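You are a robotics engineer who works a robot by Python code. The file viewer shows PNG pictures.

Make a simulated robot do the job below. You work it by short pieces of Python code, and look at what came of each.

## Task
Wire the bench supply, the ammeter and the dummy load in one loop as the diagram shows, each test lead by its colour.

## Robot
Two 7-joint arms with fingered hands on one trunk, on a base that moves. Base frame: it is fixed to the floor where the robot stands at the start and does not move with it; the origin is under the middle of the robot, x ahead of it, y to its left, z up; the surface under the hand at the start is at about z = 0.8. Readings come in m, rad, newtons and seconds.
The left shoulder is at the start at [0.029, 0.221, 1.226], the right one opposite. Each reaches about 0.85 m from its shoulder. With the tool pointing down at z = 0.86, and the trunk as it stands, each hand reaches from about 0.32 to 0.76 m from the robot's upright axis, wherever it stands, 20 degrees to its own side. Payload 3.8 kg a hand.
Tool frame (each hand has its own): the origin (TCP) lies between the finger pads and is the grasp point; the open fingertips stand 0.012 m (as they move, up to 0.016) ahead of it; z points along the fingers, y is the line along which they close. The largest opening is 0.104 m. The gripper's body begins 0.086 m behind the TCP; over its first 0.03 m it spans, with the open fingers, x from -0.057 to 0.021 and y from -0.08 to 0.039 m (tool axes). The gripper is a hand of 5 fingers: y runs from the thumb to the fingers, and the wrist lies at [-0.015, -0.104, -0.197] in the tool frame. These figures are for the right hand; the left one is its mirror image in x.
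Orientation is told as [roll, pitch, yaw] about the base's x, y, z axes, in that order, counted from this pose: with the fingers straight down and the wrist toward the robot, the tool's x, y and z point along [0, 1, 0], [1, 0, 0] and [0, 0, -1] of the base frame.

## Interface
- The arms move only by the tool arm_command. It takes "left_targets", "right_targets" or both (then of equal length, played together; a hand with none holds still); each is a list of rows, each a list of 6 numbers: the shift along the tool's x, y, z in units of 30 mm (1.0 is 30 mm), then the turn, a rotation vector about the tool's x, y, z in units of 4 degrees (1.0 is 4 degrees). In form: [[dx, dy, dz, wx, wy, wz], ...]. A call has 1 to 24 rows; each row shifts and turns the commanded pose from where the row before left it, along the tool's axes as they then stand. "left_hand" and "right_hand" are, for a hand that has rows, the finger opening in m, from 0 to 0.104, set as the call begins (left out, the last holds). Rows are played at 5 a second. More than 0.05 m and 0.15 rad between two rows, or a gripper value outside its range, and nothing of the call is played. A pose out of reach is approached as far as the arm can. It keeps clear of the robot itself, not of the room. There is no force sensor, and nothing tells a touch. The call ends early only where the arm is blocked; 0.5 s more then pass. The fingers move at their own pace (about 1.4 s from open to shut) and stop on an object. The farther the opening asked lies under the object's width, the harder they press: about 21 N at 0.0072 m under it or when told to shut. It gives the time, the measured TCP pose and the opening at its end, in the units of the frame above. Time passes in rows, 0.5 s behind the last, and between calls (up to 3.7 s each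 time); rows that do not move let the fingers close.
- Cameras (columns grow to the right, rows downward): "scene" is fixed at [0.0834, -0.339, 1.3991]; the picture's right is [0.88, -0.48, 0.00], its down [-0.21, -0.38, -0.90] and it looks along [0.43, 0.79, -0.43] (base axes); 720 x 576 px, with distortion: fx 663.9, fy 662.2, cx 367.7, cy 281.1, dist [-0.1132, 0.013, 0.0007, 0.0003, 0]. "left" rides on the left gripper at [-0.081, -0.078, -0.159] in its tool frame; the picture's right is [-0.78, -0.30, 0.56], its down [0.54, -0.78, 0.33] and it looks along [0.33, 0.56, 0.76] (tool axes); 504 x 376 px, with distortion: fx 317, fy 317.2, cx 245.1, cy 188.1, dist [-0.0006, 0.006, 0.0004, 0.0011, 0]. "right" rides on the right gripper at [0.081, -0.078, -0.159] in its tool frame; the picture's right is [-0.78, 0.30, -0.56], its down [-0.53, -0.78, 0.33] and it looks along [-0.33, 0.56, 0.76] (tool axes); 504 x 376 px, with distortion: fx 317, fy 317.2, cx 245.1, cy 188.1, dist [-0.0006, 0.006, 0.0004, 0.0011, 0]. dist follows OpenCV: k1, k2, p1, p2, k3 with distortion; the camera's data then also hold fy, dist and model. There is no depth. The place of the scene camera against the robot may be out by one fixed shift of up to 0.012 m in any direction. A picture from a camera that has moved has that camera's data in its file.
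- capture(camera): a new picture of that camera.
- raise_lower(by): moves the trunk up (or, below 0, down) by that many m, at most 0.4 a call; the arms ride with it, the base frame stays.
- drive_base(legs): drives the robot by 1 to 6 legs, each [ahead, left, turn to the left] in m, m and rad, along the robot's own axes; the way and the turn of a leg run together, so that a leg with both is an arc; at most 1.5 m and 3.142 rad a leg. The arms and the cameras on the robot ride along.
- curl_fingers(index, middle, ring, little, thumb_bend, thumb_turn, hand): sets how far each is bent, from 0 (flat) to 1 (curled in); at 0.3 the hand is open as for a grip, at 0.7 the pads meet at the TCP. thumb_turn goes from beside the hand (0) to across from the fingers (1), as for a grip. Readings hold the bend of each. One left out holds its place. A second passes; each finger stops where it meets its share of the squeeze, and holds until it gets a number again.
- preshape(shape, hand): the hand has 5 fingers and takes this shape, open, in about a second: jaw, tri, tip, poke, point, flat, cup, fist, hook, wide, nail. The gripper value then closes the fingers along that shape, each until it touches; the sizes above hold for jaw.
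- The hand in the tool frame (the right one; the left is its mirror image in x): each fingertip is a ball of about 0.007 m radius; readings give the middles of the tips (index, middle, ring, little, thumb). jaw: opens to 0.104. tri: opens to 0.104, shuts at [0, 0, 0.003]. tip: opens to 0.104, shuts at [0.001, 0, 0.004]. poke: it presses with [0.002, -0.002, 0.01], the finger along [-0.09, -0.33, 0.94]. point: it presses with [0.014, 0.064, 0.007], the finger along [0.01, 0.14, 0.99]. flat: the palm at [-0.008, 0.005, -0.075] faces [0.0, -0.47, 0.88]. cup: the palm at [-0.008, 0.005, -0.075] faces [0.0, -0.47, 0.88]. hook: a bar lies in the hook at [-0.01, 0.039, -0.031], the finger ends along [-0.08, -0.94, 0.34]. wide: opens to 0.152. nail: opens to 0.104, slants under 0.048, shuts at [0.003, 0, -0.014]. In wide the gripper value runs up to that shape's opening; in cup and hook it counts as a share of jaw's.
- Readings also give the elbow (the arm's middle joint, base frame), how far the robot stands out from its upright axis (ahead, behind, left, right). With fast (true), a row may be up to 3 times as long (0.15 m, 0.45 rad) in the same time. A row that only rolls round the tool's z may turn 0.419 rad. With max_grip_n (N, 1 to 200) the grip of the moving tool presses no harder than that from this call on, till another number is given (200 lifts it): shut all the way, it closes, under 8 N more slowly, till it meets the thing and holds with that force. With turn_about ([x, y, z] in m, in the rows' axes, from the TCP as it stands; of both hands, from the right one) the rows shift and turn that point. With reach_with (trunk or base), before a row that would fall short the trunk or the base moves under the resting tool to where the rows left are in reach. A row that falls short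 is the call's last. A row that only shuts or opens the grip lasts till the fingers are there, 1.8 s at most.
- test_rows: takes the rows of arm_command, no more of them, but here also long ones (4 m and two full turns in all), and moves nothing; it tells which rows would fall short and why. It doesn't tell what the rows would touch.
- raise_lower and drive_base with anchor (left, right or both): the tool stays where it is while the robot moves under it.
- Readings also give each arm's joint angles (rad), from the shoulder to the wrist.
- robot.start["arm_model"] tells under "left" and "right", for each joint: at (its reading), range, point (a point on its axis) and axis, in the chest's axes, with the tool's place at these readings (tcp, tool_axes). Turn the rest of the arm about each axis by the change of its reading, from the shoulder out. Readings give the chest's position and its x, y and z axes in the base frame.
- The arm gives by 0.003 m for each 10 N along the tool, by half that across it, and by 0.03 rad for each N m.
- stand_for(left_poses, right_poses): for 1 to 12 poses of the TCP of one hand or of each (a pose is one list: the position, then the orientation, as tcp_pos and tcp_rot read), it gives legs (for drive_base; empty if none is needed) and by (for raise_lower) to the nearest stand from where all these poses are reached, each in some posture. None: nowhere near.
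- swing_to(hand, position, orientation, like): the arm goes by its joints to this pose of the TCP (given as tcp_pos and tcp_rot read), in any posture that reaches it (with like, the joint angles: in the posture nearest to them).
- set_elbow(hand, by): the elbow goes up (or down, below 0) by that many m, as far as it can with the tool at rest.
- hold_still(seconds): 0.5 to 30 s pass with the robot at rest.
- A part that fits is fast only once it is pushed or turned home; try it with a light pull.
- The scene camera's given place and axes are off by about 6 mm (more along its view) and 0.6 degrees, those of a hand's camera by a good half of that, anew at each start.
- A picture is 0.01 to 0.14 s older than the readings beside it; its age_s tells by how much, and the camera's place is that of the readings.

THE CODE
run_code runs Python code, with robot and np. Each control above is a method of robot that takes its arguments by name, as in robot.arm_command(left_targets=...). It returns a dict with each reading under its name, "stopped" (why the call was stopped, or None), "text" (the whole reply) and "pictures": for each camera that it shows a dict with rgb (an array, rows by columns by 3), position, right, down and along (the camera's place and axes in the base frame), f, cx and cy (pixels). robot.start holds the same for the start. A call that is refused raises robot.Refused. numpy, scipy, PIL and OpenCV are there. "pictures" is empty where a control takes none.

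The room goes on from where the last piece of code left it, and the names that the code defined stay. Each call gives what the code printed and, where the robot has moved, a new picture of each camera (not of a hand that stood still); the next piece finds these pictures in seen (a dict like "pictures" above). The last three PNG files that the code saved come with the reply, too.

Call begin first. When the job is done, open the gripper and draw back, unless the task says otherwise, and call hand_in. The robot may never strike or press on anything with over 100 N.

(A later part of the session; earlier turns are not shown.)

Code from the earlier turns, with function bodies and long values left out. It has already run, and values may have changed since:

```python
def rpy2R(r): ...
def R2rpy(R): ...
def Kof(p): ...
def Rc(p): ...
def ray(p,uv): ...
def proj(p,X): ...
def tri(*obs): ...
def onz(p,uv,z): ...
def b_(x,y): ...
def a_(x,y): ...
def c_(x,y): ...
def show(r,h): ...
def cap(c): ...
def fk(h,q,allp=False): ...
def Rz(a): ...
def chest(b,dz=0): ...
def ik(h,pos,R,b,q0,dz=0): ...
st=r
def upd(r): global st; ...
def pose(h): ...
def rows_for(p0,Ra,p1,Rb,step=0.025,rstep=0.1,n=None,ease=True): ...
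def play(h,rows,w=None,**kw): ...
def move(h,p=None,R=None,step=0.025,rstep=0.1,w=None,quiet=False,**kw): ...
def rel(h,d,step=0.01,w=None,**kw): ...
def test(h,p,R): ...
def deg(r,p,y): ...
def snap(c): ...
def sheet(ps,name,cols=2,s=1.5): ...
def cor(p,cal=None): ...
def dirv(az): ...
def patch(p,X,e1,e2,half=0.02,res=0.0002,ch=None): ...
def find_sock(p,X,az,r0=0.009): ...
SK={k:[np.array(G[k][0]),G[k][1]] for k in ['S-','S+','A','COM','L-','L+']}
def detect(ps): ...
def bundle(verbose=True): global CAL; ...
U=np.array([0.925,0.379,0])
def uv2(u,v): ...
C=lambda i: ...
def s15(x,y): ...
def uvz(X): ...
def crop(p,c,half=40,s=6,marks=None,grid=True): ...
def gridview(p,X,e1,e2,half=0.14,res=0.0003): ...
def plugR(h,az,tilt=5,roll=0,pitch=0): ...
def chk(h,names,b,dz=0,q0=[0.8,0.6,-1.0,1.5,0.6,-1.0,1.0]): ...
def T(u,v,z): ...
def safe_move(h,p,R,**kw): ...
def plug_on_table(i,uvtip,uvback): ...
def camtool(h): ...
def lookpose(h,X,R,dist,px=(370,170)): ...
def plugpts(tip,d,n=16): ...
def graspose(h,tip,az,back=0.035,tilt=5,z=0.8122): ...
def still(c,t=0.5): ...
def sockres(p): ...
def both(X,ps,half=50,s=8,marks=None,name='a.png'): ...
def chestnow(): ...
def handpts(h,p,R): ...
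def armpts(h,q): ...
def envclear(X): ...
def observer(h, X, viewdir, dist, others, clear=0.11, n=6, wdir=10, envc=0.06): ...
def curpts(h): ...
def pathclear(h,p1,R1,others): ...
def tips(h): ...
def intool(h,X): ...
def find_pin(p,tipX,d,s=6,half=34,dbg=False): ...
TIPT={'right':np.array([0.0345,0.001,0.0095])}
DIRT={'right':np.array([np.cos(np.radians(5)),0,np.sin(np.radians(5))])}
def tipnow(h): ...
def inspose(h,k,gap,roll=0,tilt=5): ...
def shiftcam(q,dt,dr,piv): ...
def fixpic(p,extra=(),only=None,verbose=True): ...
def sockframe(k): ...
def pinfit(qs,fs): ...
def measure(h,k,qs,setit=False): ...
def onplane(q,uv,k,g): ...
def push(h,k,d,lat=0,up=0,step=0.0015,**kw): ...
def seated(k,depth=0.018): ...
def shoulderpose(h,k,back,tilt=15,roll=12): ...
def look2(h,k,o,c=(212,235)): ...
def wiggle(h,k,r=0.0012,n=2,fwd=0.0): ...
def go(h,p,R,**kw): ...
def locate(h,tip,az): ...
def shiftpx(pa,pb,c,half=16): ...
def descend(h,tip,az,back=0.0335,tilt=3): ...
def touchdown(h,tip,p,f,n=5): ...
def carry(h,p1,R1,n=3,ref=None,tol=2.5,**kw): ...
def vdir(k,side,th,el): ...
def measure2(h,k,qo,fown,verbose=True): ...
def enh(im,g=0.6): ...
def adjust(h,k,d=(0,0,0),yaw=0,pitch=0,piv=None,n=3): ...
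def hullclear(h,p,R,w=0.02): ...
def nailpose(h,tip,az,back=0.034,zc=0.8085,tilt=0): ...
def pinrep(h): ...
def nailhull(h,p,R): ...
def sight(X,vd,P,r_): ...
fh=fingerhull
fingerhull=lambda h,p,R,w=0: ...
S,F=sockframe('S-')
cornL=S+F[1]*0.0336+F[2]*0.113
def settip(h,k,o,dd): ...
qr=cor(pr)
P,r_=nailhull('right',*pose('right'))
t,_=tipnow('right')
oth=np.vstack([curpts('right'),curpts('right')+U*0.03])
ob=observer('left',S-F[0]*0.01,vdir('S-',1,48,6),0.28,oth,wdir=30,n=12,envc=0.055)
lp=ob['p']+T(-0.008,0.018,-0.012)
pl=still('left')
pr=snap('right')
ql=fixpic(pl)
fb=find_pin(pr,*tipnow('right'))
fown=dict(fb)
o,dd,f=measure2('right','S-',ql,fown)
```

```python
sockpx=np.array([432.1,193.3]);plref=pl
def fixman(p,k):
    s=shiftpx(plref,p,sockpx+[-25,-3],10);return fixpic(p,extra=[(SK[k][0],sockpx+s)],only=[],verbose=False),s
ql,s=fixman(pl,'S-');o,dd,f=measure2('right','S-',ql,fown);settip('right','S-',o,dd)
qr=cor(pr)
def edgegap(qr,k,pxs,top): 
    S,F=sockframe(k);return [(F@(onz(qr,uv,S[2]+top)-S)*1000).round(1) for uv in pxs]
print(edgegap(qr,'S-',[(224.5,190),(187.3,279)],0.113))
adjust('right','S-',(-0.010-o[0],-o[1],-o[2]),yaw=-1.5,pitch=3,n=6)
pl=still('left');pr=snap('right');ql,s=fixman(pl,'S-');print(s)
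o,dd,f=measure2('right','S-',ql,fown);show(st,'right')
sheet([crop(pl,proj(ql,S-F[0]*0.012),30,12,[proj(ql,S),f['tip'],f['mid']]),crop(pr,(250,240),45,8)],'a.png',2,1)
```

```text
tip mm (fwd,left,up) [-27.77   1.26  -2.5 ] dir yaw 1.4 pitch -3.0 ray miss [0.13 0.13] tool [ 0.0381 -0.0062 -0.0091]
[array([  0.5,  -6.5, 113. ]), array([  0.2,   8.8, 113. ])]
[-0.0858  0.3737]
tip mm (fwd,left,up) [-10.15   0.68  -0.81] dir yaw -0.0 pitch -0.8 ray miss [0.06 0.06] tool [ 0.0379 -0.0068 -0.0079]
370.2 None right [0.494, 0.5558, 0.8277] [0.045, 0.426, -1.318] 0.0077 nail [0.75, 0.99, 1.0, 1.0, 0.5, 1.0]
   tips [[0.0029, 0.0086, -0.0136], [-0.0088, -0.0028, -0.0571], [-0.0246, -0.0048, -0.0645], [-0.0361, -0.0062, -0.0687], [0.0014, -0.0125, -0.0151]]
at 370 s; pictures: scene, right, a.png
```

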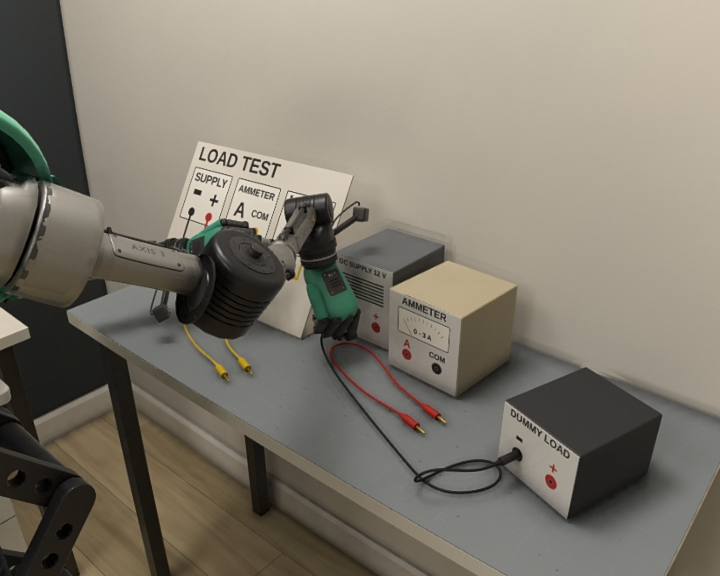

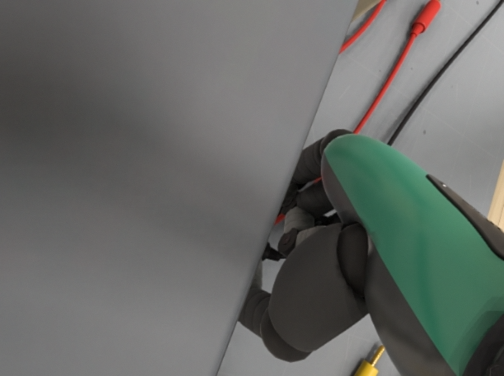

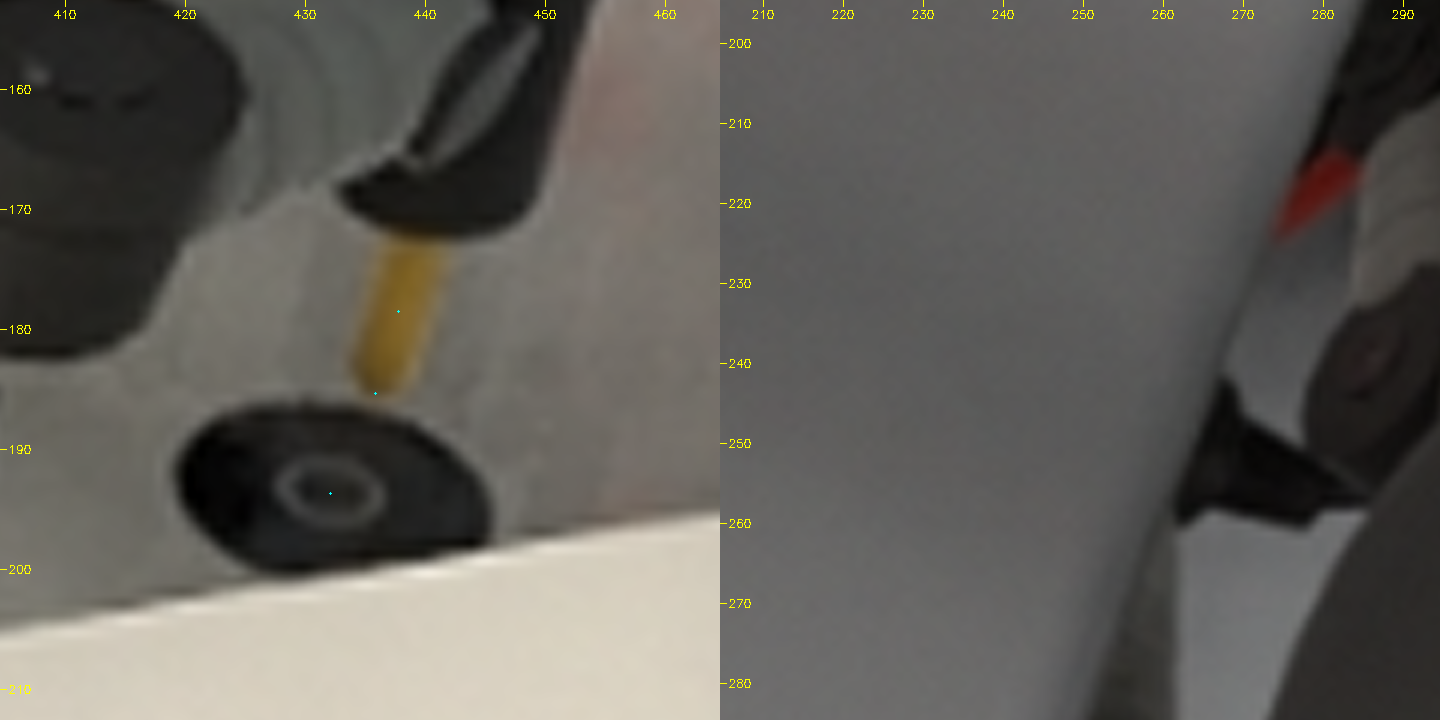

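```python
print(edgegap(cor(pr),'S-',[(273,224),(250.5,283)],0.113))
push('right','S-',-0.002-o[0],-o[1],-o[2],step=0.002)
pl=still('left');pr=snap('right');ql,s=fixman(pl,'S-');print(s)
try: o,dd,f=measure2('right','S-',ql,fown)
except Exception as ex: print(ex)
sheet([enh(crop(pl,proj(ql,S-F[0]*0.004),20,18,[proj(ql,S-F[0]*g) for g in (0,0.004,0.008,0.012)]))],'a.png',1,1)
```

```text
[array([ -0.4,  -6.4, 113. ]), array([ -0.4,   5. , 113. ])]
moved (fwd,left,up) mm [ 8.8 -1.9  0.3] tip by reading [-1.3 -2.3  0.3] w 0.0077 [0.0029, 0.0086, -0.0136] [0.0014, -0.0125, -0.0151]
[0.437  0.1234]
tip mm (fwd,left,up) [-1.3  -1.3  -0.24] dir yaw 0.0 pitch -1.1 ray miss [0.11 0.11] tool [ 0.0379 -0.0067 -0.008 ]
at 372 s; pictures: scene, right, a.png
```

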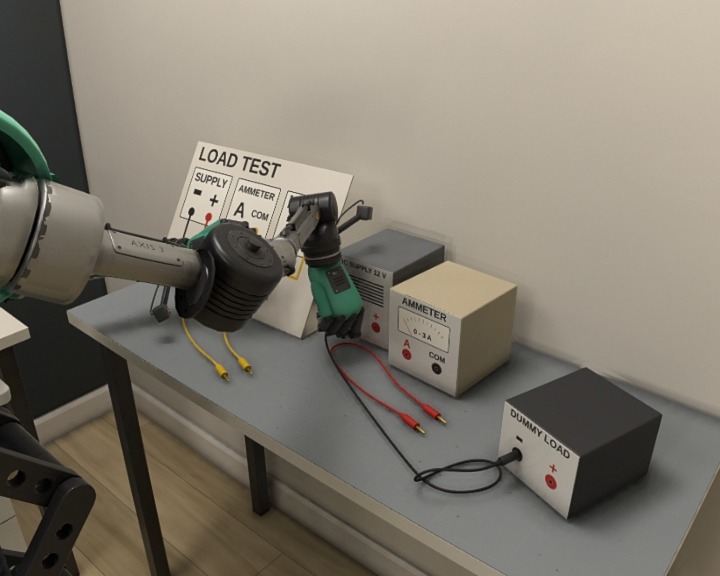

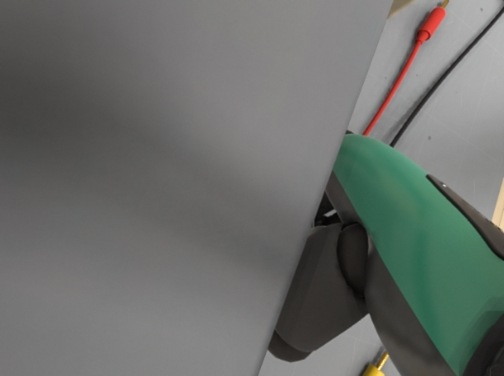

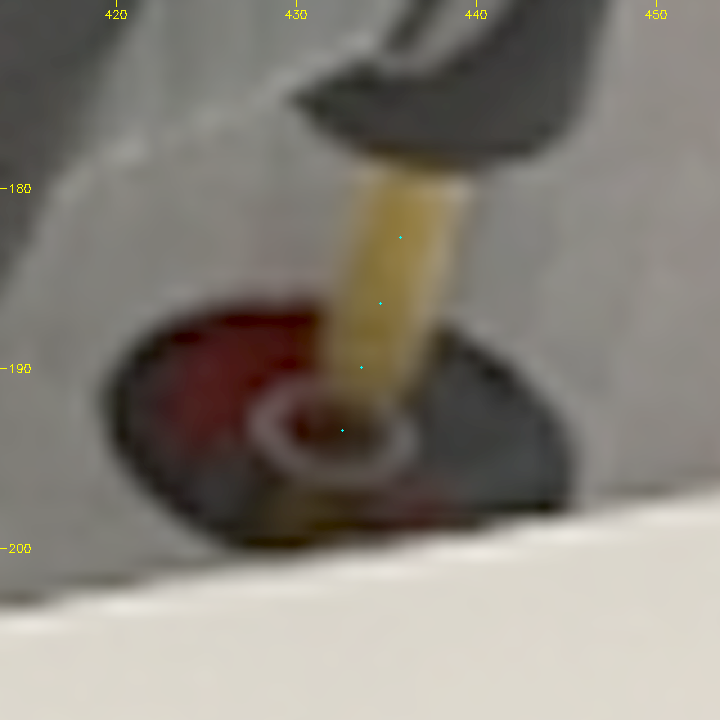

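```python
cs=[]
for d,l in ((0.003,0.0006),(0.004,0)):
    push('right','S-',d,l,0,step=0.001)
    pl=still('left');ql,s=fixman(pl,'S-');cs.append(enh(crop(pl,proj(ql,S-F[0]*0.008),26,13,[proj(ql,S-F[0]*g) for g in (0,0.004,0.008,0.012)])))
sheet(cs,'a.png',2,1)
```

```text
moved (fwd,left,up) mm [ 1.2  1.4 -0.2] tip by reading [-0.  -0.9  0.2] w 0.0077 [0.0029, 0.0086, -0.0136] [0.0014, -0.0125, -0.0151]
moved (fwd,left,up) mm [ 5.7 -0.7 -0.5] tip by reading [ 6.1 -1.6  0.1] w 0.0079 [0.0029, 0.0086, -0.0136] [0.0014, -0.0125, -0.0151]
at 376 s; pictures: scene, right, a.png
```

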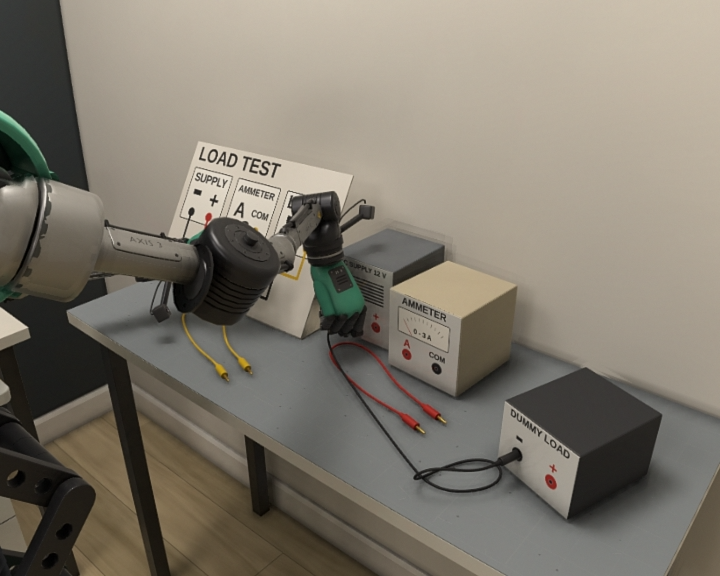

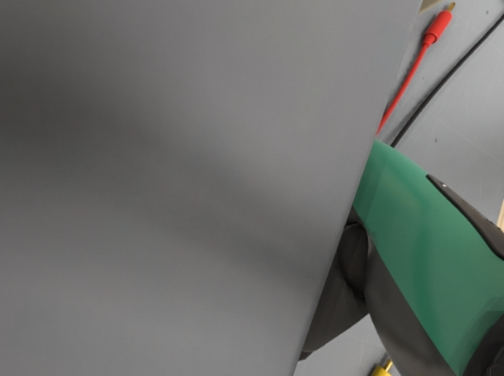

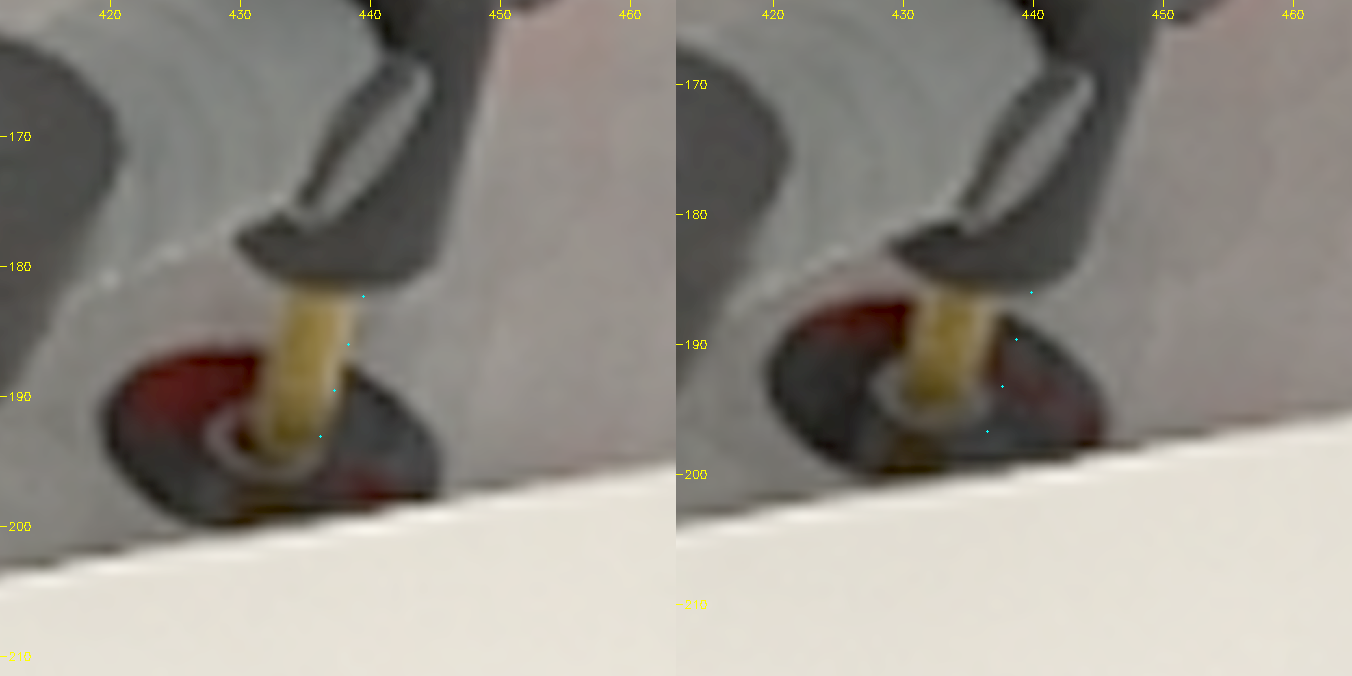

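```python
print(hullclear('right',*pose('right'))[0])
cs=[]
for d in (0.004,0.003):
    push('right','S-',d,0,0.0003,step=0.001)
    pl=still('left');cs.append(enh(crop(pl,(434,185),26,13)))
print(hullclear('right',*pose('right'))[0])
sheet(cs,'a.png',2,1)
```

```text
[24. 24. 24. 21. 38. 57. 75. 20. 22. 20. 22. 19. 13. 22. 40. 56.]
moved (fwd,left,up) mm [ 2.  -1.   0.8] tip by reading [ 8.1 -2.6  0.9] w 0.0079 [0.0029, 0.0086, -0.0136] [0.0005, -0.0123, -0.016]
moved (fwd,left,up) mm [ 1.9  1.6 -0.3] tip by reading [10.3 -1.   0.6] w 0.0079 [0.0045, 0.0098, -0.0139] [0.0005, -0.0123, -0.016]
[20. 19. 19. 17. 33. 53. 70. 16. 17. 18. 18. 14.  9. 18. 39. 57.]
at 379 s; pictures: scene, right, a.png
```

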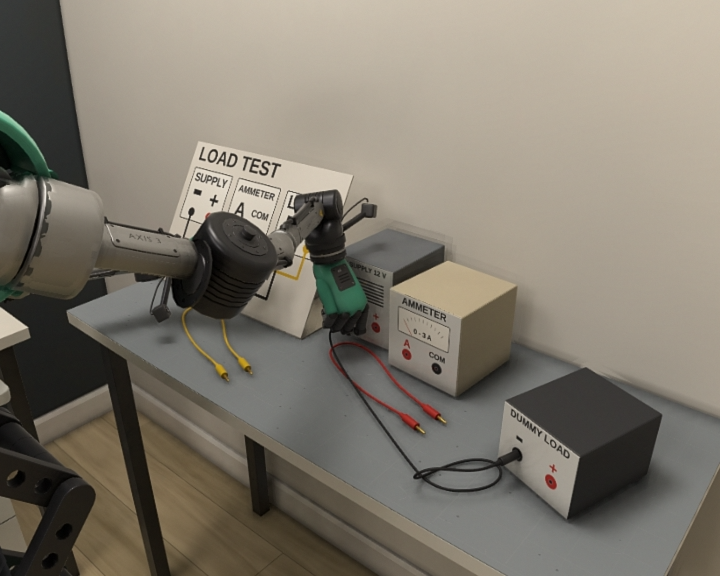

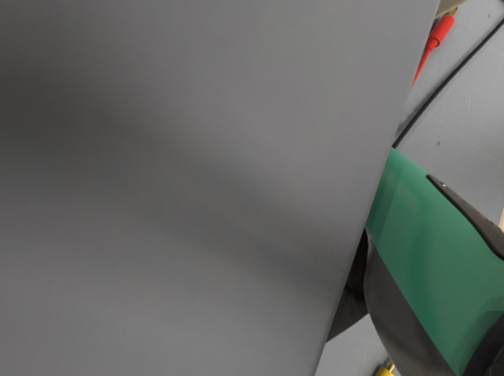

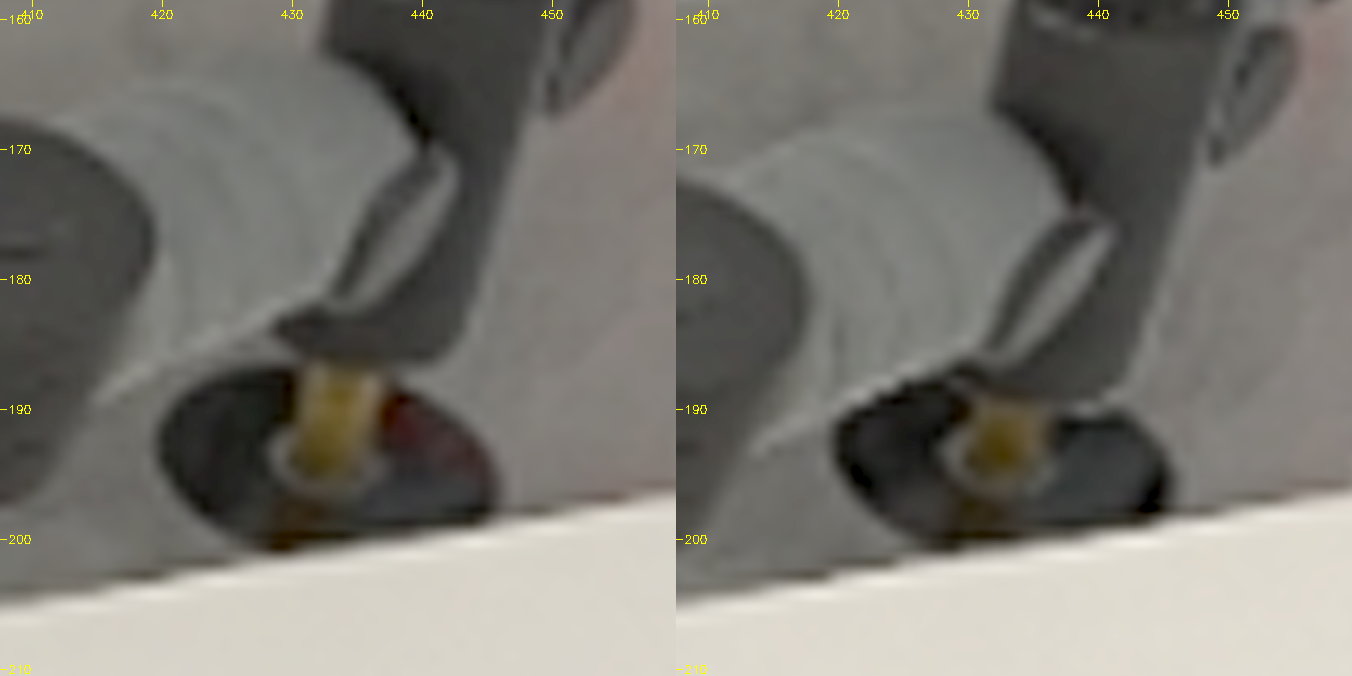

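```python
play('right',[[0]*6]*2,0.0,max_grip_n=12)
cs=[]
for i in range(2):
    wiggle('right','S-',r=0.0008,n=1,fwd=0.003)
    pl=still('left');cs.append(enh(crop(pl,(434,185),26,13)));print(st['right_width'],hullclear('right',*pose('right'))[0])
sockres(snap('scene'))
sheet(cs,'a.png',2,1)
```

```text
0.0064 [16. 16. 16. 14. 30. 49. 67. 13. 14. 15. 15. 11.  6. 15. 37. 56.]
0.0063 [14. 14. 14. 11. 28. 47. 65. 10. 12. 12. 12.  9.  3. 13. 37. 55.]
scene S+ [-0.06  0.04]
scene A [-0.05 -0.07]
scene COM [-0.09 -0.11]
scene L- [-0.06 -0.03]
scene L+ [ 0.04 -0.05]
at 385 s; pictures: scene, right, a.png
```

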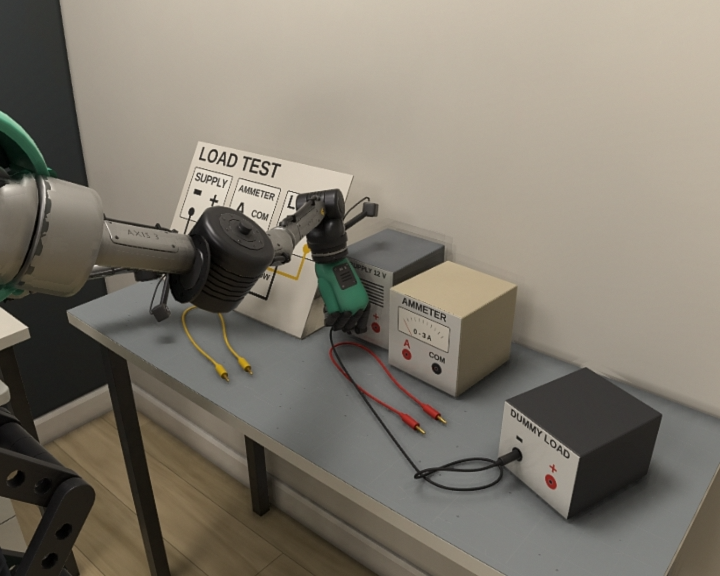

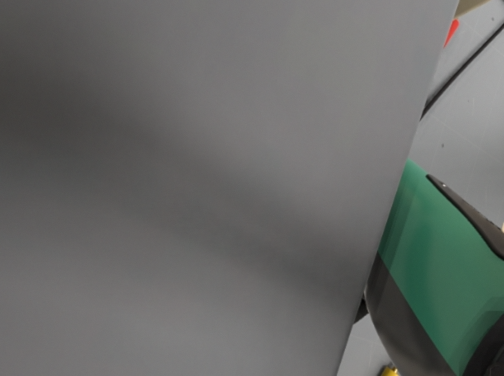

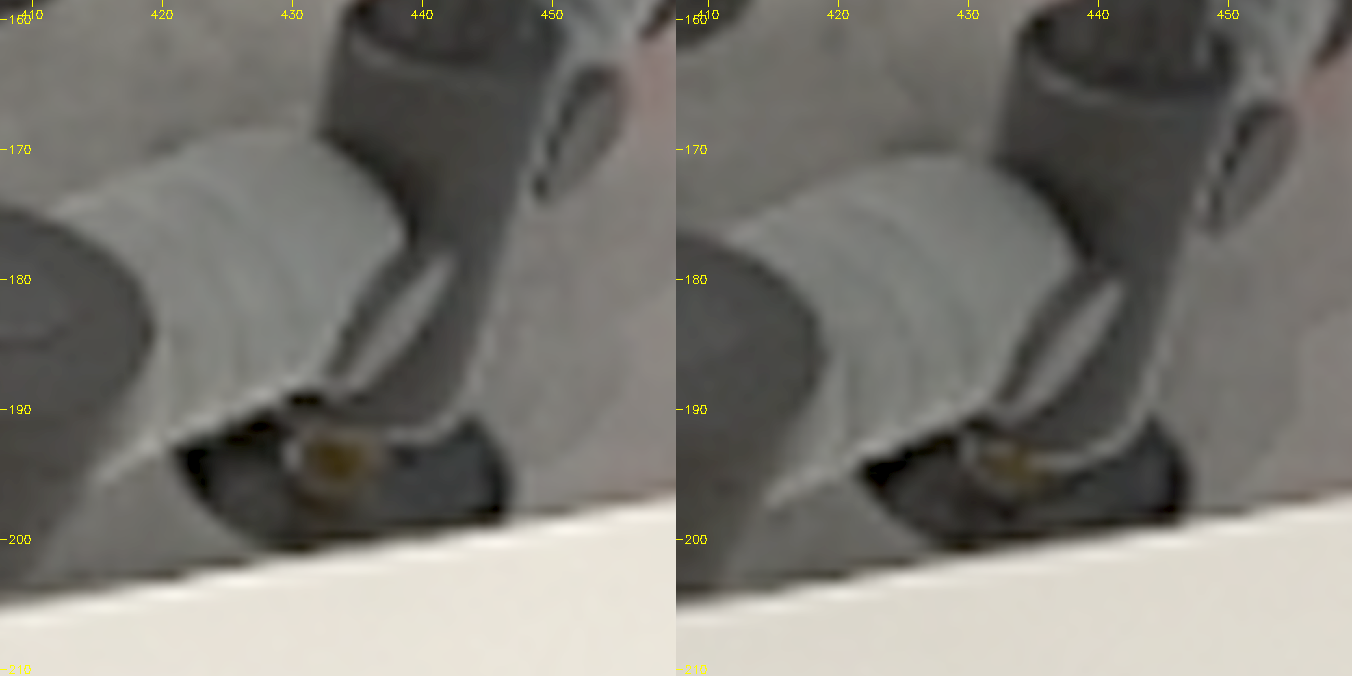

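```python
push('right','S-',-0.003,step=0.0015)
play('right',[[0]*6]*4,0.019)
push('right','S-',-0.008,lat=-0.008,up=0.024,step=0.006)
pl=still('left');cs=[enh(crop(pl,(434,180),30,11))]
push('right','S-',-0.05,lat=-0.015,up=0.02,step=0.012)
p1,R1=shoulderpose('right','S-',0.040,tilt=15,roll=20)
fingerhull=fh
print(hullclear('right',p1,R1,0.021)[0],hullclear('right',p1+F[0]*0.008,R1,0.008)[0])
safe_move('right',p1+[0,0,0.04]-F[0]*0.03-F[1]*0.015,R1,step=0.012,rstep=0.06)
upd(robot.preshape(shape='tip',hand='right'));play('right',[[0]*6]*5,0.021)
move('right',p1+R1[:,2]*-0.025,R1,step=0.01)
pr=still('right');cs.append(crop(pr,(215,245),55,6,proj(cor(pr),seated('S-',0.014))))
sheet(cs,'a.png',2,1)
```

```text
moved (fwd,left,up) mm [-0.5  0.  -0.1] tip by reading [15.6 -0.3  1.1] w 0.0063 [0.0038, 0.0095, -0.0135] [0.0019, -0.0121, -0.0149]
moved (fwd,left,up) mm [-8.7 -8.  26. ] tip by reading [ 7.2 -8.7 26.5] w 0.0187 [0.0032, 0.0166, -0.0135] [0.0023, -0.0175, -0.015]
moved (fwd,left,up) mm [-49.5 -15.3  20.2] tip by reading [-42.2 -23.9  46.2] w 0.0187 [0.0032, 0.0166, -0.0135] [0.0023, -0.0175, -0.015]
[32. 33. 34. 40. 48. 67. 82. 31. 29. 41. 40. 59. 60. 83.] [24. 25. 26. 32. 40. 59. 77. 24. 28. 33. 32. 52. 54. 80.]
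right at [0.4803 0.5302 0.8826] [ 14.9  19.9 -67.7] err 0.0018 0.002 w 0.0187 q [1.025, 0.515, -1.08, 1.485, 0.663, -1.735, 2.468]
right at [0.5005 0.5423 0.866 ] [ 14.8  20.1 -67.9] err 0.0020 0.006 w 0.0205 q [1.044, 0.44, -1.093, 1.328, 0.639, -1.667, 2.424]
at 398 s; pictures: scene, right, a.png
```

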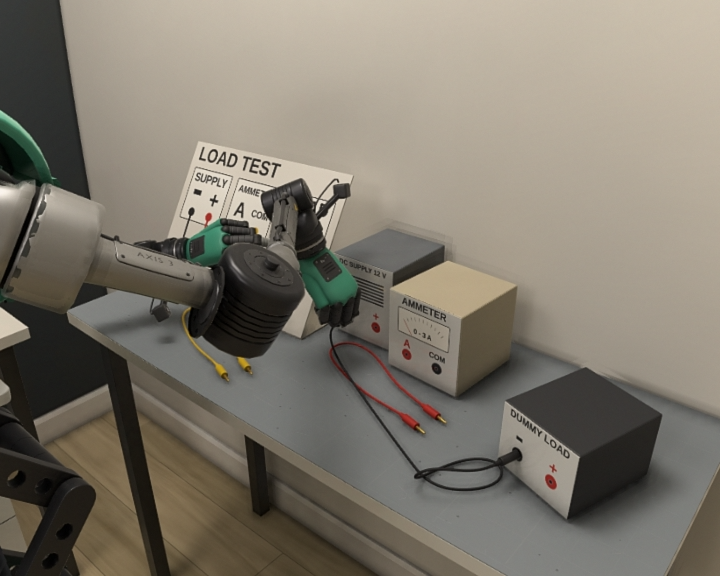

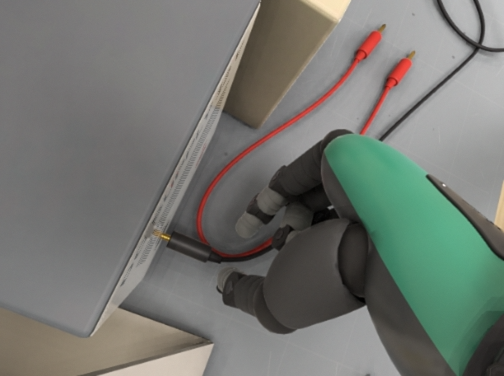

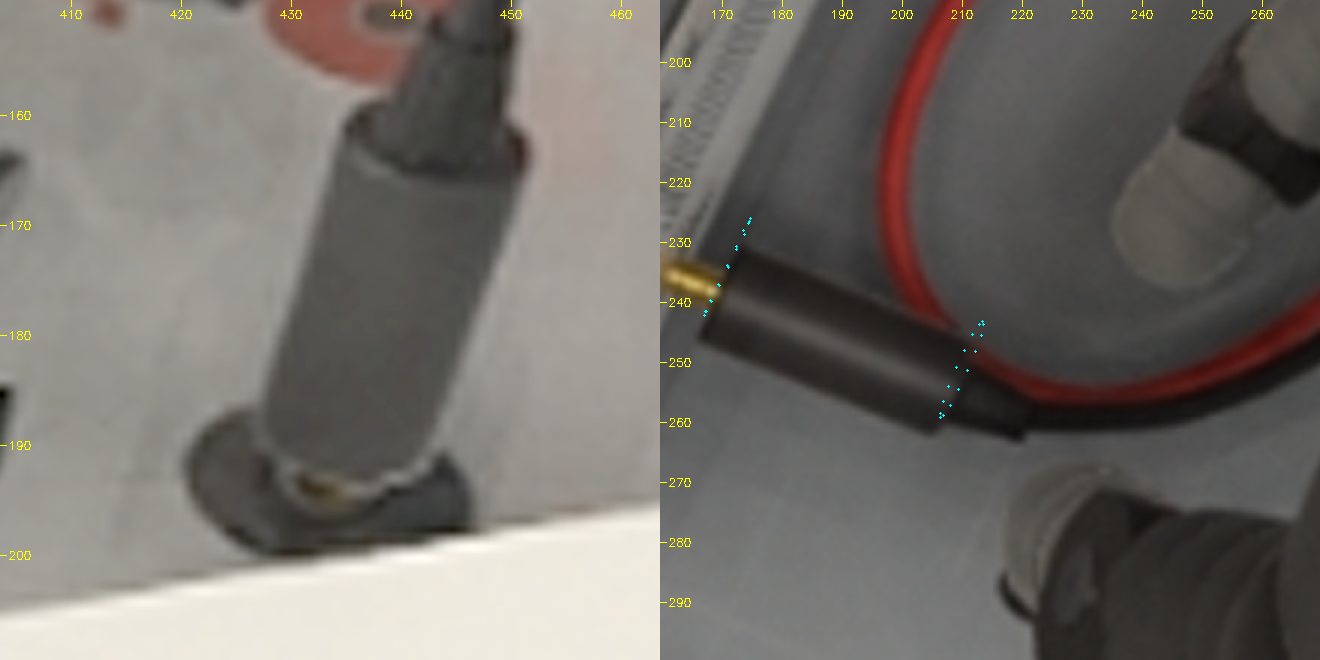

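```python
move('right',p1,R1,step=0.006)
pr=still('right');pl=snap('left')
sheet([crop(pr,(215,240),50,7,[(228,245)]),enh(crop(pl,(434,170),40,9))],'a.png',2,1)
print((tips('right')[[0,4]]-S)@F.T*1000)
```

```text
right at [0.5019 0.5547 0.8433] [ 15.5  20.1 -66.9] err 0.0008 0.012 w 0.0205 q [1.028, 0.391, -1.11, 1.253, 0.602, -1.606, 2.423]
[[-38.8562 -15.4854  -6.292 ]
 [-39.2619  18.3143   7.2605]]
at 400 s; pictures: scene, right, a.png
```

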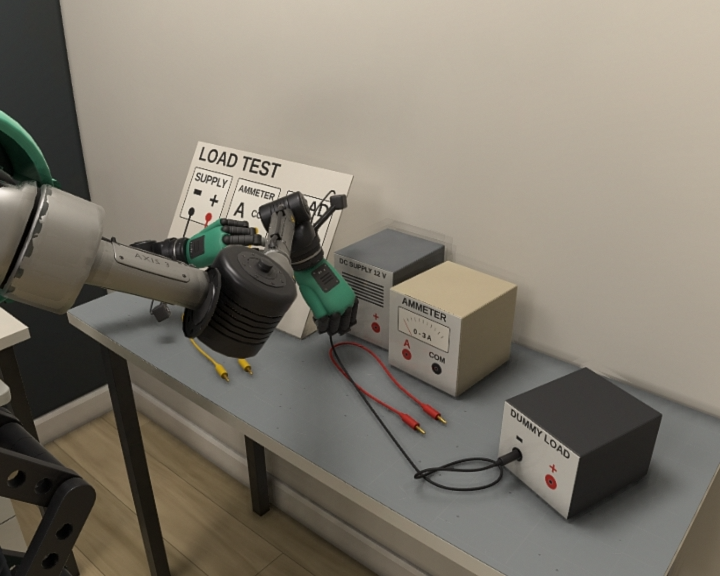

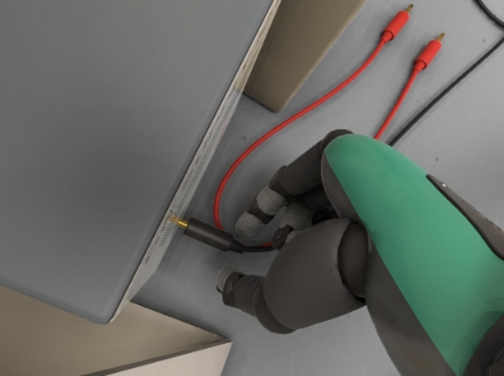

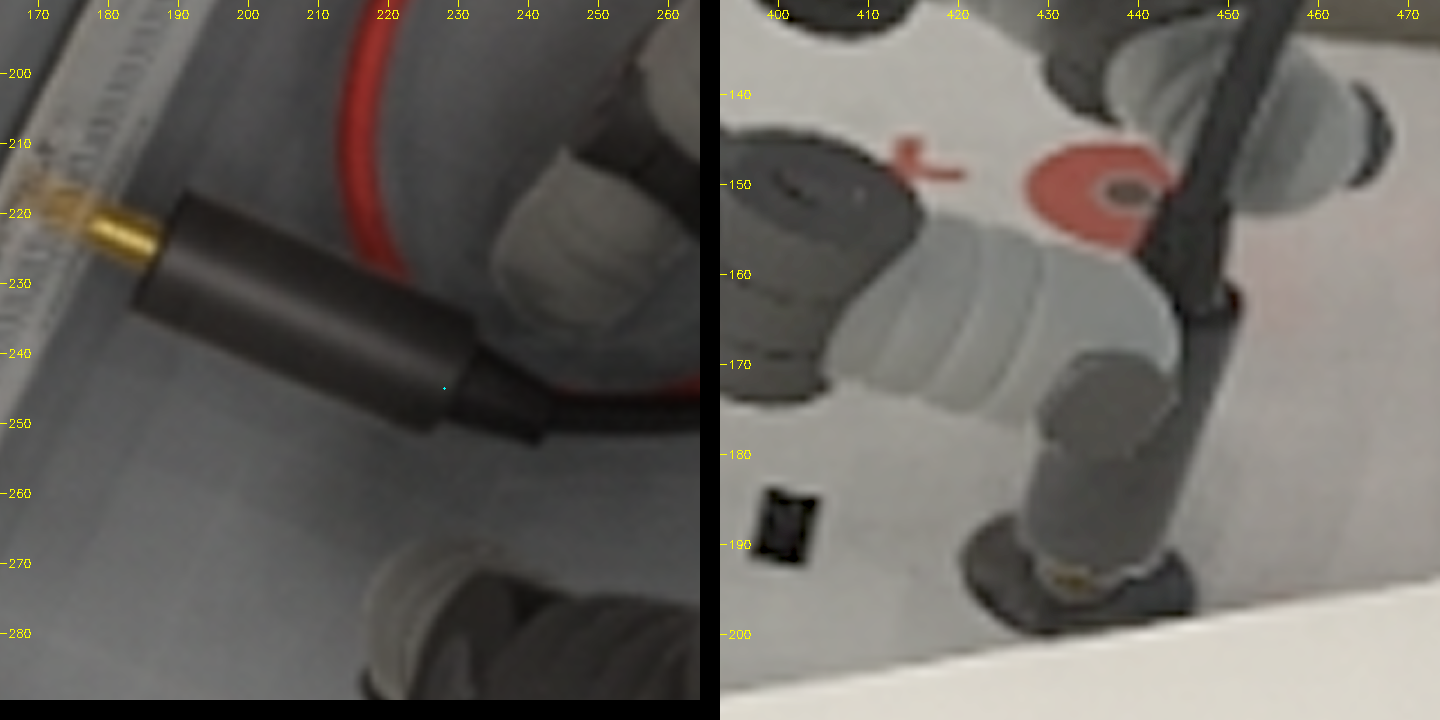

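```python
push('right','S-',0,-0.001,-0.0004)
play('right',[[0]*6]*6,0.0,max_grip_n=16)
cs=[]
def look3(h,o,c=(434,180),c0=(212,235)):
    upd(robot.hold_still(seconds=0.5));return [crop(snap(h),c0,45,5),enh(crop(snap(o),c,28,8))]
cs+=look3('right','left')
for i in range(3):
    wiggle('right','S-',r=0.001,n=2,fwd=0.004);cs+=look3('right','left');print(pose('right')[0],st['right_fingertips'][0],st['right_fingertips'][4]);
sockres(snap('scene'))
sheet(cs[0::2]+cs[1::2],'a.png',4,1)
```

```text
moved (fwd,left,up) mm [-1.1  0.  -0.8] tip by reading [-7.4 -0.8 22.5] w 0.0205 [0.0005, 0.0174, 0.0042] [0.0008, -0.019, 0.0031]
[0.5022 0.5539 0.8437] [0.0017, 0.0036, 0.0036] [-0.0005, -0.0102, 0.003]
[0.5045 0.5533 0.8427] [0.0015, 0.0053, 0.0042] [-0.0022, -0.01, 0.0033]
[0.5095 0.5545 0.8438] [0.0015, 0.0053, 0.0042] [-0.0022, -0.01, 0.0033]
scene S+ [-0.05 -0.01]
scene A [-0.05 -0.07]
scene COM [-0.1  -0.11]
scene L- [-0.06 -0.02]
scene L+ [ 0.03 -0.04]
at 417 s; pictures: scene, right, a.png
```

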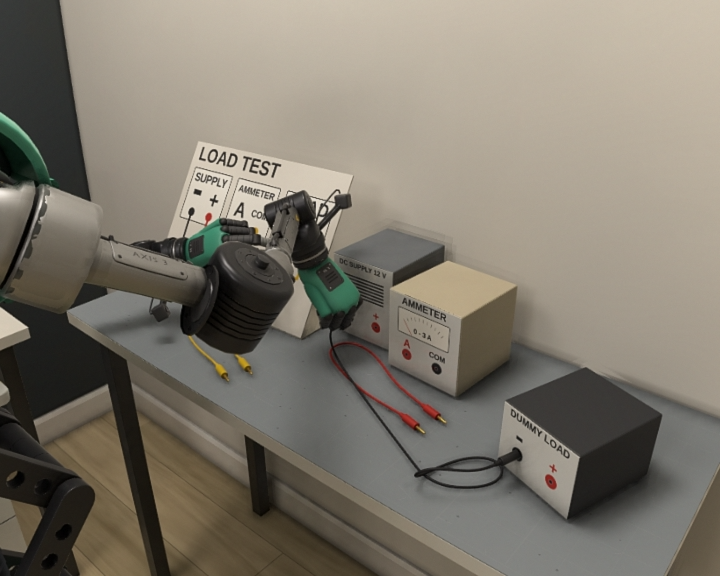

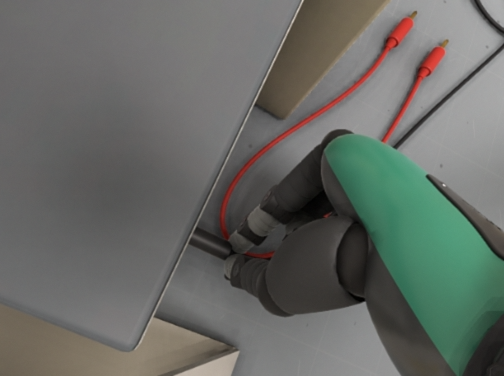

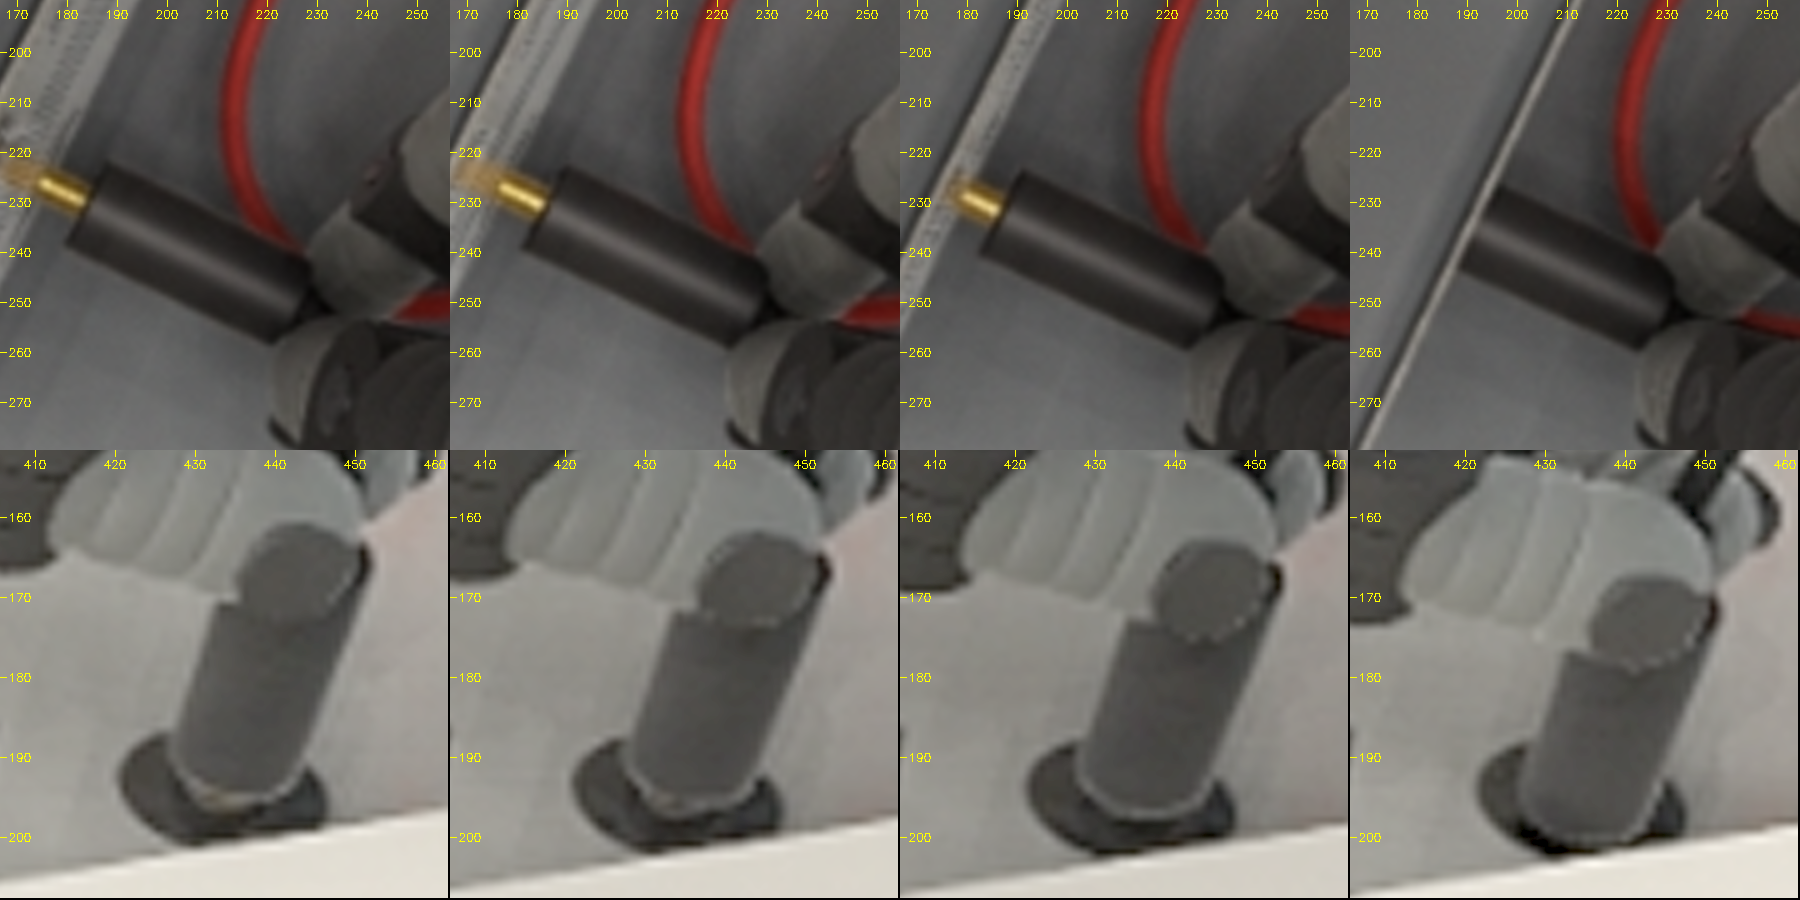

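```python
cs=[]
wiggle('right','S-',r=0.001,n=2,fwd=0.003);cs+=look3('right','left');print(pose('right')[0])
push('right','S-',-0.005,step=0.002)
play('right',[[0]*6]*4,0.021)
push('right','S-',-0.018,lat=-0.010,up=0.03,step=0.008)
pr=still('right');pl=snap('left');sockres(snap('scene'))
cs+=[crop(pr,proj(cor(pr),S-F[0]*0.012),32,7),enh(crop(pl,(434,180),28,8))]
sheet(cs,'a.png',4,1)
```

```text
[0.51   0.5549 0.8442]
moved (fwd,left,up) mm [-1.  -0.2 -0.1] tip by reading [ 0.3 -3.9 23.7] w 0.0 [0.0005, 0.0047, 0.0038] [-0.0022, -0.01, 0.0033]
moved (fwd,left,up) mm [-16.  -10.8  29.5] tip by reading [-14.2 -12.   53. ] w 0.0207 [-0.0001, 0.0189, 0.0039] [-0.0002, -0.0189, 0.0024]
scene S+ [-0.01 -0.  ]
scene A [-0.04 -0.07]
scene COM [-0.09 -0.11]
scene L- [-0.06 -0.02]
scene L+ [ 0.04 -0.03]
at 425 s; pictures: scene, right, a.png
```

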